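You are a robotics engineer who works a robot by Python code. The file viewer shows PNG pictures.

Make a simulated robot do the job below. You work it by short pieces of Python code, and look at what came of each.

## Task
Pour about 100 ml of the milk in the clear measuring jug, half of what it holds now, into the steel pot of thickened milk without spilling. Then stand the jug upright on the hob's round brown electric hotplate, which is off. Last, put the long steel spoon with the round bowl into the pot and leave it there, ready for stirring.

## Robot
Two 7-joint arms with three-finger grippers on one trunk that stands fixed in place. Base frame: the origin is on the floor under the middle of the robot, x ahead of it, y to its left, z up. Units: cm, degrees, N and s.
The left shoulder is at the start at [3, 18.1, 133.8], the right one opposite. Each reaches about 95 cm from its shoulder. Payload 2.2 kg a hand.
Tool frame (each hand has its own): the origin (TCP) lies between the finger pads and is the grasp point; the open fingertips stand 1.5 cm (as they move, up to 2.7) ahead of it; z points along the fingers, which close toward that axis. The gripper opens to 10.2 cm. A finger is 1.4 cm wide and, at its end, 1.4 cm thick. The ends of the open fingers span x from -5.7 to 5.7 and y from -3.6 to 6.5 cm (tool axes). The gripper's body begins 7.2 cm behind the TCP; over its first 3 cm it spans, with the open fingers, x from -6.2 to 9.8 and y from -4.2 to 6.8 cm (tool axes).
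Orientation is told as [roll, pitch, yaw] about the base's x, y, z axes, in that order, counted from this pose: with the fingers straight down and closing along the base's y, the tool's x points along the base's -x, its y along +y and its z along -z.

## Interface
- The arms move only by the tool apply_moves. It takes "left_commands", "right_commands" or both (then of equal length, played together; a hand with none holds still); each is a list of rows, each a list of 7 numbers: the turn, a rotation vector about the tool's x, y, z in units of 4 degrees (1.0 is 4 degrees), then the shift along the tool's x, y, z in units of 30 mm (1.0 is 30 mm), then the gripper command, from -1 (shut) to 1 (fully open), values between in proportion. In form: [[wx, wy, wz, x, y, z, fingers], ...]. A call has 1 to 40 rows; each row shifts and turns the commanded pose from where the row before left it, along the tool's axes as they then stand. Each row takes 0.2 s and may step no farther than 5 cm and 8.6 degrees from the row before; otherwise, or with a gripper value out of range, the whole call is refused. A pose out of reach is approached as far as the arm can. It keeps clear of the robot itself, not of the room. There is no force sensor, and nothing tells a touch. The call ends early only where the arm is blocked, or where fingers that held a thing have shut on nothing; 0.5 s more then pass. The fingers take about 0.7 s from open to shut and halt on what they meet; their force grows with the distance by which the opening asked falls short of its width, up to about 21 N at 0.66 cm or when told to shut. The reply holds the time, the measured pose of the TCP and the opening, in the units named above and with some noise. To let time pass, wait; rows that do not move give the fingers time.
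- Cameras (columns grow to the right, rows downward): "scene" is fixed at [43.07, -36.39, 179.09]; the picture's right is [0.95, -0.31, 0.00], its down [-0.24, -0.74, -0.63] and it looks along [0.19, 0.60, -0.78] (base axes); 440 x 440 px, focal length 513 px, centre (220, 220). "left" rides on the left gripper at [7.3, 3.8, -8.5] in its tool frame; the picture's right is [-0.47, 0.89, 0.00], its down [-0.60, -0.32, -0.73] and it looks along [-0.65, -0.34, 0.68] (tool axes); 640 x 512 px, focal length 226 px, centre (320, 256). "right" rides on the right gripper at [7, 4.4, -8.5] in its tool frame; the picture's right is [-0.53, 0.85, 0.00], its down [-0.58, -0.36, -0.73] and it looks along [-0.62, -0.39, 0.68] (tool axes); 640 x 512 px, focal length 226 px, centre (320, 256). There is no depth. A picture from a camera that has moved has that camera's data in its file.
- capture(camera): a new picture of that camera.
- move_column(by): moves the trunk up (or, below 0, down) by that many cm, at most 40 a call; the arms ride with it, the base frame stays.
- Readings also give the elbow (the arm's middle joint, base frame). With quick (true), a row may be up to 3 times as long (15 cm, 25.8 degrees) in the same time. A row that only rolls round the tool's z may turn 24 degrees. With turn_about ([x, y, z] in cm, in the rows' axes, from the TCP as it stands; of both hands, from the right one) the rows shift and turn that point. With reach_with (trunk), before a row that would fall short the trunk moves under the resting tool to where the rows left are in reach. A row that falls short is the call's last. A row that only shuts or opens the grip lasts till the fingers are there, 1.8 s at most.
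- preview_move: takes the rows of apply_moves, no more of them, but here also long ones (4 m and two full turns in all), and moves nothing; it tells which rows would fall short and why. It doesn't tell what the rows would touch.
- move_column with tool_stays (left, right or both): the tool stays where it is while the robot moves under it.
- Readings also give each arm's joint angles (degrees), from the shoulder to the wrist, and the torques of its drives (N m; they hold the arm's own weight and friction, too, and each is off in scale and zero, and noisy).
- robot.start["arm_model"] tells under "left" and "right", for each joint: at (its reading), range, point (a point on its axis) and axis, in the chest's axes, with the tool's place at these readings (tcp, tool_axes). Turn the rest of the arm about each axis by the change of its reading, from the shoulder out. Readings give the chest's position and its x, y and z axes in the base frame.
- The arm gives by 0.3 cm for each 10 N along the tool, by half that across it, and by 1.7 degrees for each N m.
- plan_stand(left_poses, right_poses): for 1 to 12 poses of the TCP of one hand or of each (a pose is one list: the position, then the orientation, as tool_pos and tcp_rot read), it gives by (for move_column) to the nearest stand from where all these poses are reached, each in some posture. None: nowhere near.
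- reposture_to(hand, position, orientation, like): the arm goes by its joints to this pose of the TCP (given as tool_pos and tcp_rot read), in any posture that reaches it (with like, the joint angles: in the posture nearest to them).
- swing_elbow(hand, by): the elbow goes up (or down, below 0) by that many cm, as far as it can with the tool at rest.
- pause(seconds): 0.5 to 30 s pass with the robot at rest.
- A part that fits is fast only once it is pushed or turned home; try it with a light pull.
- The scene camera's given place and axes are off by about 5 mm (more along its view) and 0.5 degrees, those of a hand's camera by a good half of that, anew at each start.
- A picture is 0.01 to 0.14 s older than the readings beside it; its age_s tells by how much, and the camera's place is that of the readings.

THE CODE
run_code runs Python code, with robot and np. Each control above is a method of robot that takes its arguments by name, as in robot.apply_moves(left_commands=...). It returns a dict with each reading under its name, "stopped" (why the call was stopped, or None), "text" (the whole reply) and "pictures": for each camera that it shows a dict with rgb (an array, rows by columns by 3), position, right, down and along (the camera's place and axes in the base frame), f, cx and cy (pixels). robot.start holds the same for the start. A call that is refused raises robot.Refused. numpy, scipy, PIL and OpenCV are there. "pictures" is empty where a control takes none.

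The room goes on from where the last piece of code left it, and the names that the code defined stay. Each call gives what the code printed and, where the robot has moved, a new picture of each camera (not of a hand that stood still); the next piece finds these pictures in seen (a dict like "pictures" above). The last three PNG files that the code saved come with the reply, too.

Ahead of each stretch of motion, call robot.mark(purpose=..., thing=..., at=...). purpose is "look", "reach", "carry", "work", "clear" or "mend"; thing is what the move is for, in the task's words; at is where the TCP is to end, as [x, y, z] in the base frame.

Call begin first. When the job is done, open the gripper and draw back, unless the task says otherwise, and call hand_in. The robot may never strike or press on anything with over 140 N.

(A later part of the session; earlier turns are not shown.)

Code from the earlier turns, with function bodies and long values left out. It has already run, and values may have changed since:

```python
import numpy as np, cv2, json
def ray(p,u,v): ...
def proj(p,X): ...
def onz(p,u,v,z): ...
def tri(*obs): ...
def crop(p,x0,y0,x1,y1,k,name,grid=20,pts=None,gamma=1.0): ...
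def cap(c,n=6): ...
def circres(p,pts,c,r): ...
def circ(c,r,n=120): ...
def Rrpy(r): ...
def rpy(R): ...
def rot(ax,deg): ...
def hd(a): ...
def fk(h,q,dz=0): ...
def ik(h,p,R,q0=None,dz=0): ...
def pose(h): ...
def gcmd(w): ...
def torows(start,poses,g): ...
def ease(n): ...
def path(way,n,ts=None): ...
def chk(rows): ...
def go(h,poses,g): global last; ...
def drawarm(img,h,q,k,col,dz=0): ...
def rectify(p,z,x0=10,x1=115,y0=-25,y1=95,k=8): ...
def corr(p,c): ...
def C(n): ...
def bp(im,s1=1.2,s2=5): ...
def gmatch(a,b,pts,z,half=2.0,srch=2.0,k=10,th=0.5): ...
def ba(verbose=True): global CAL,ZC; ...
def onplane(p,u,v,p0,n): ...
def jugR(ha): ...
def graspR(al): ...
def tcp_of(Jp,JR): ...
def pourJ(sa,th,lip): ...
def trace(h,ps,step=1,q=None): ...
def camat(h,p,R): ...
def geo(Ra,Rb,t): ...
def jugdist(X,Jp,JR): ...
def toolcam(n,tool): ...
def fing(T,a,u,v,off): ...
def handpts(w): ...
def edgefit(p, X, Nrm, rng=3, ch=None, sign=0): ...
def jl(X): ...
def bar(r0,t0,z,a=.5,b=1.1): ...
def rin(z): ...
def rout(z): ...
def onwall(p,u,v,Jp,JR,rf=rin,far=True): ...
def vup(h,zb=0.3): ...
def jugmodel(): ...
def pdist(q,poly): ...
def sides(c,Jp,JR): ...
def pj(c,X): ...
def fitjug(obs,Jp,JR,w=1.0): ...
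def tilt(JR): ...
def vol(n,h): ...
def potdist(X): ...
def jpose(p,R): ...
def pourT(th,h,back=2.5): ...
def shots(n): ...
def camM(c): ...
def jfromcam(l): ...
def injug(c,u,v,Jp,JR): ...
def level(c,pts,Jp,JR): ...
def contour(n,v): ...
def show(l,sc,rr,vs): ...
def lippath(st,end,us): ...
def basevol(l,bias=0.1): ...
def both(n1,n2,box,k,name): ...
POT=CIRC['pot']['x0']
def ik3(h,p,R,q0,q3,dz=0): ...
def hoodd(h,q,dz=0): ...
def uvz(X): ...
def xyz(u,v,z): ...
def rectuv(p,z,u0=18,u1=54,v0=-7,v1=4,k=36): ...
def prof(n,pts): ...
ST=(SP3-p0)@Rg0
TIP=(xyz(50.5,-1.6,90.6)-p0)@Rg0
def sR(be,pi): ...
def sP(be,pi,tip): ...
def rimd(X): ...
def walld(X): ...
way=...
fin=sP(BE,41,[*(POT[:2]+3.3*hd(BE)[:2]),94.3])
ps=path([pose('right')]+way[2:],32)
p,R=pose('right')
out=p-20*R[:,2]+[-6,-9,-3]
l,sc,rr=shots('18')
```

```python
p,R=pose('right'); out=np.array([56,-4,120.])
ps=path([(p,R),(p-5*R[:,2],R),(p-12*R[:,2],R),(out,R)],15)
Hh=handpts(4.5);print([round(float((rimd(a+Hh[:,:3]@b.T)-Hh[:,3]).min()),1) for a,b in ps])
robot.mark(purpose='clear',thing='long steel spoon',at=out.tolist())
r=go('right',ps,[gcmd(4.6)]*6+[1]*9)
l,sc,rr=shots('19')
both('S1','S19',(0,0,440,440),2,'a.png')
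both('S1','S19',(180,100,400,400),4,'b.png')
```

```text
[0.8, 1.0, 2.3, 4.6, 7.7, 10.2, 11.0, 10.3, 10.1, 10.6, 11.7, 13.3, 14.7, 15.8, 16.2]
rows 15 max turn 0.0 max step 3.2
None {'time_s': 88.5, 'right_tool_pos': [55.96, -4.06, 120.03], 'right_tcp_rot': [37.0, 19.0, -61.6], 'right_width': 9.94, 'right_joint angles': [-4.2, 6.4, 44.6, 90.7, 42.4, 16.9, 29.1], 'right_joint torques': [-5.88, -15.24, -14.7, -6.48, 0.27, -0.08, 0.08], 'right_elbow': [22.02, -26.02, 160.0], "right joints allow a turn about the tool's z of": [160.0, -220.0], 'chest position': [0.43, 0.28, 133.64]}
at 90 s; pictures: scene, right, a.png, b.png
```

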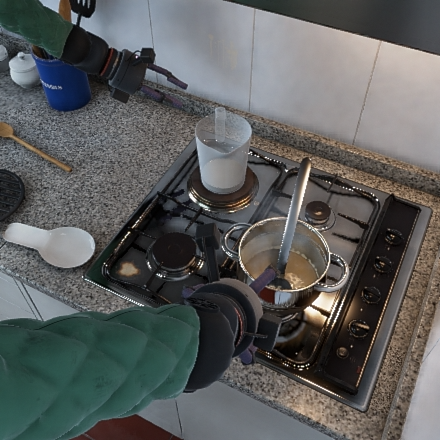

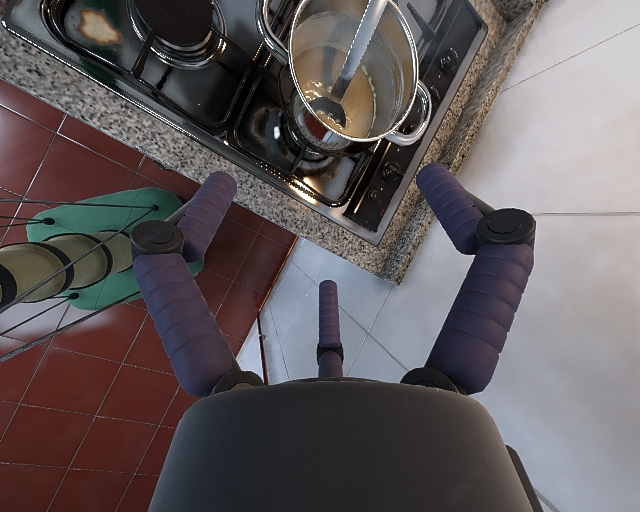

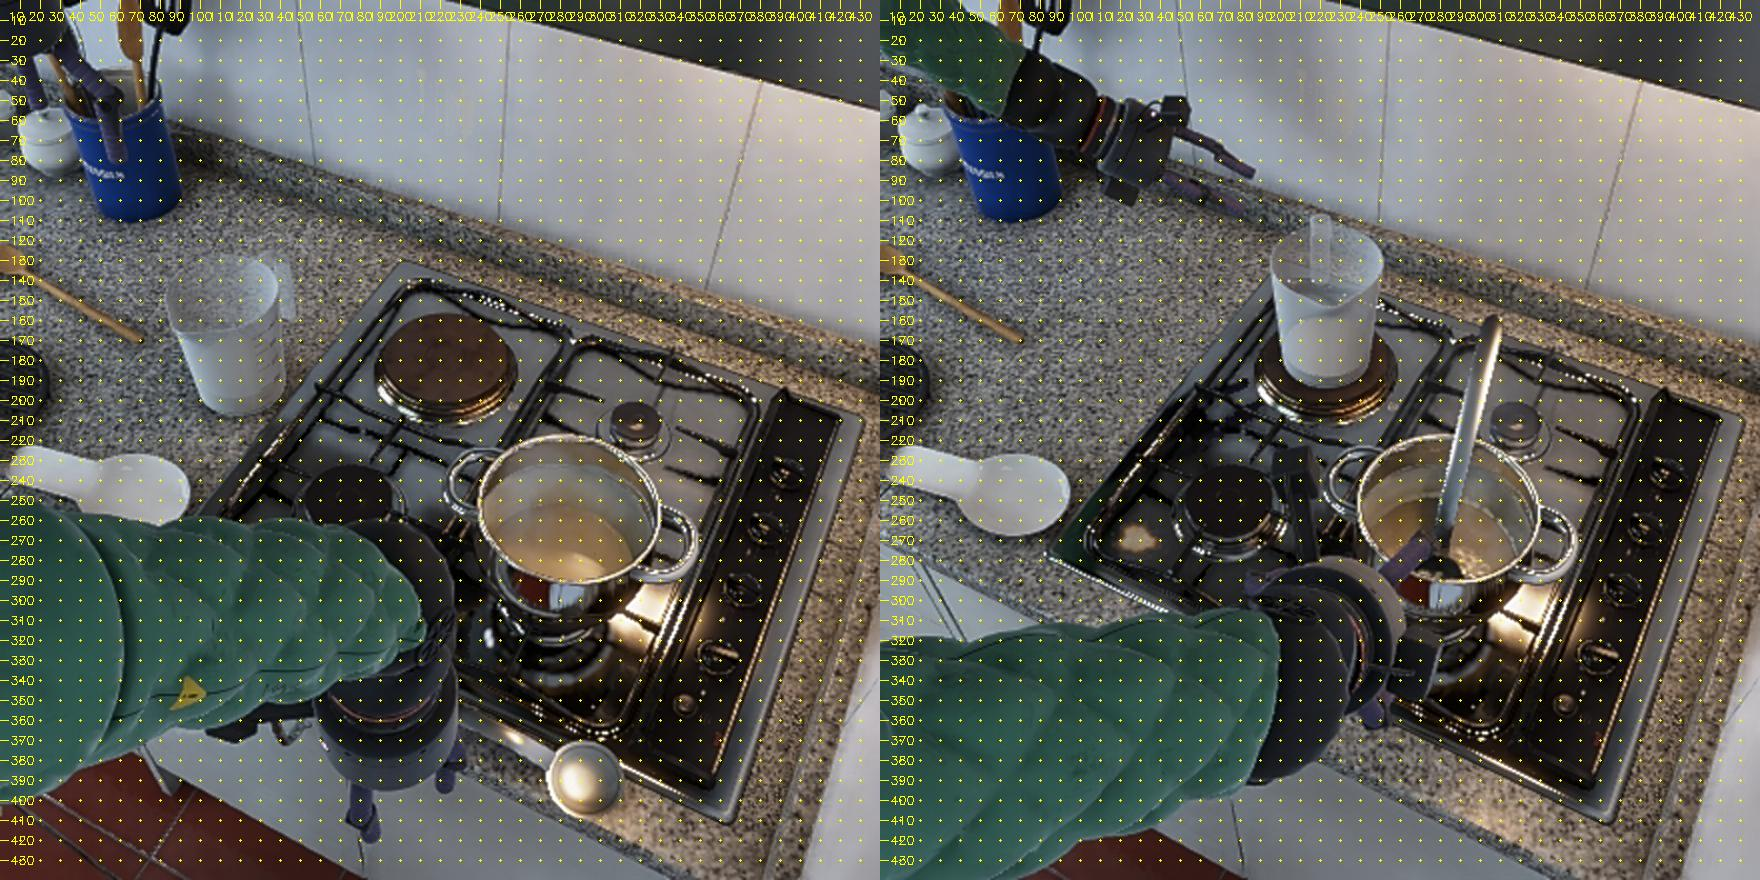

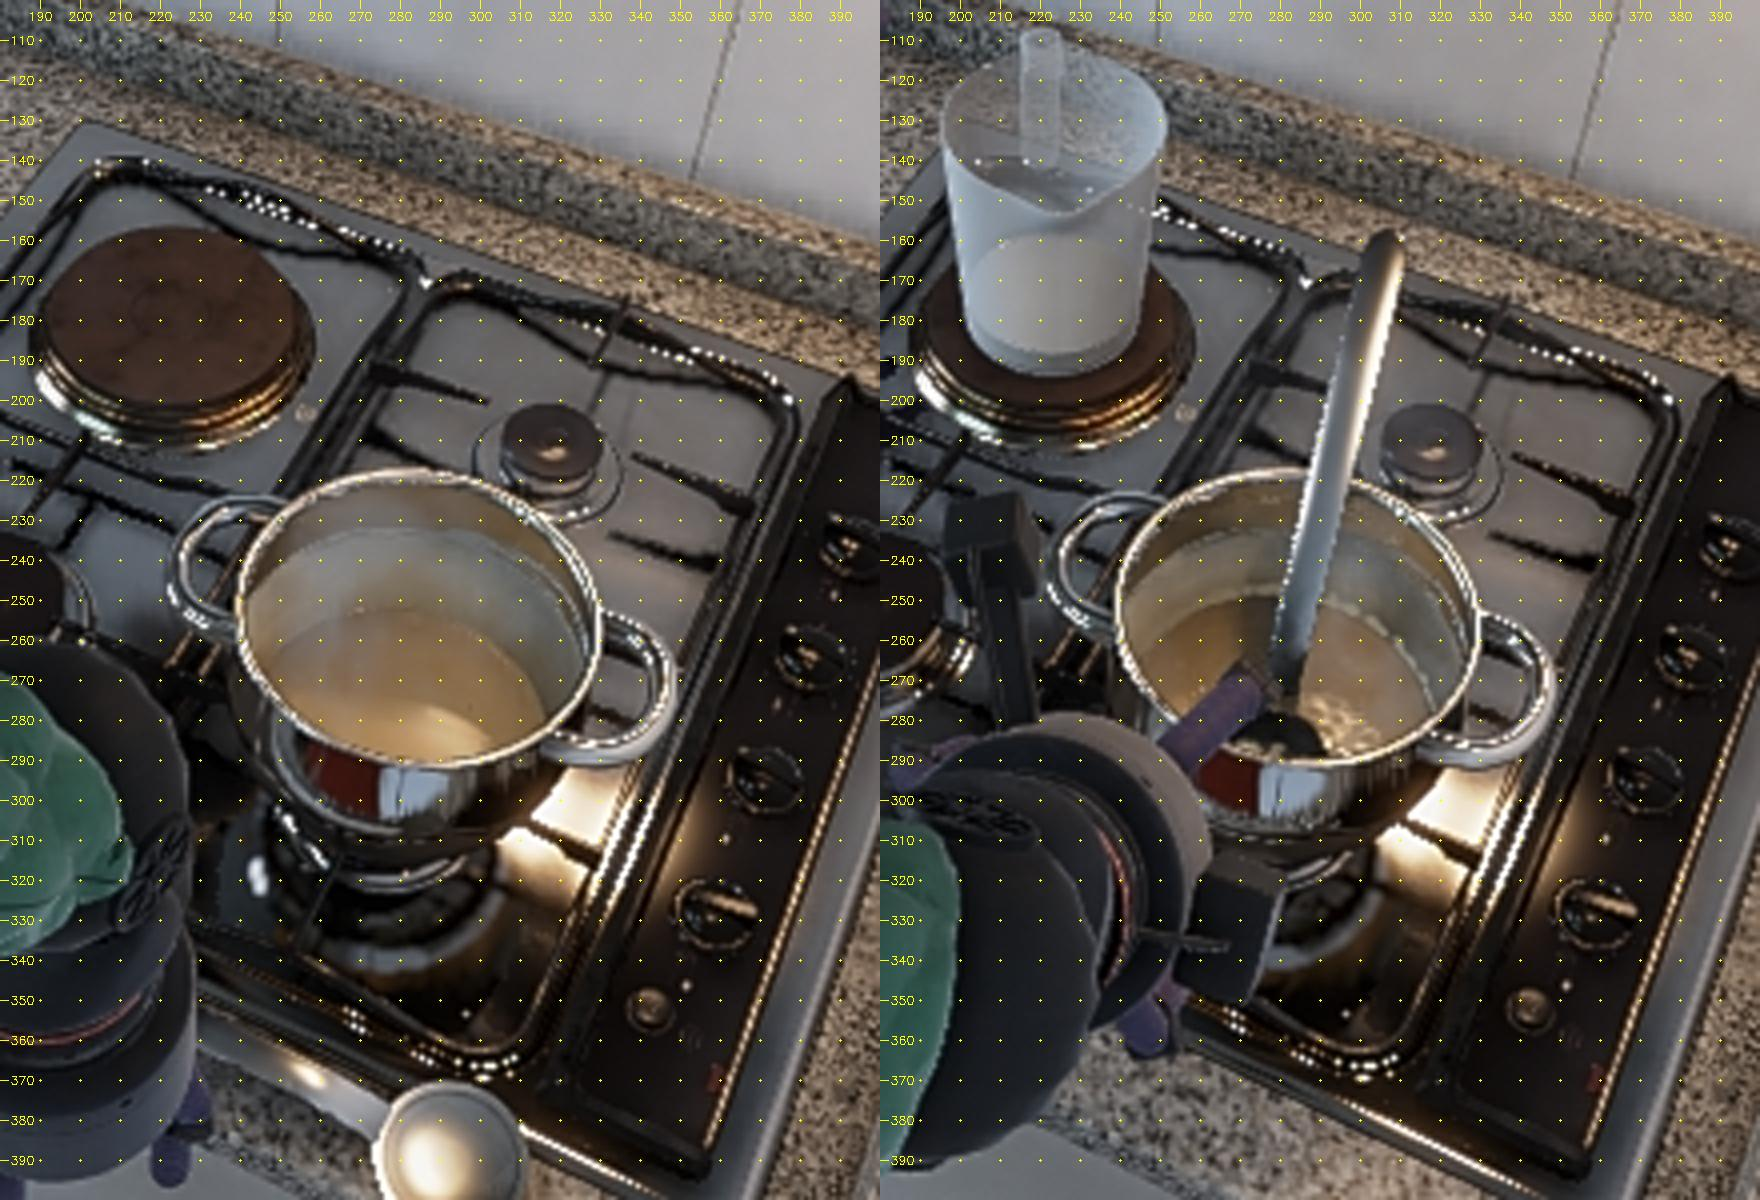

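Request:
hand_in()

```text
Handed in.
```

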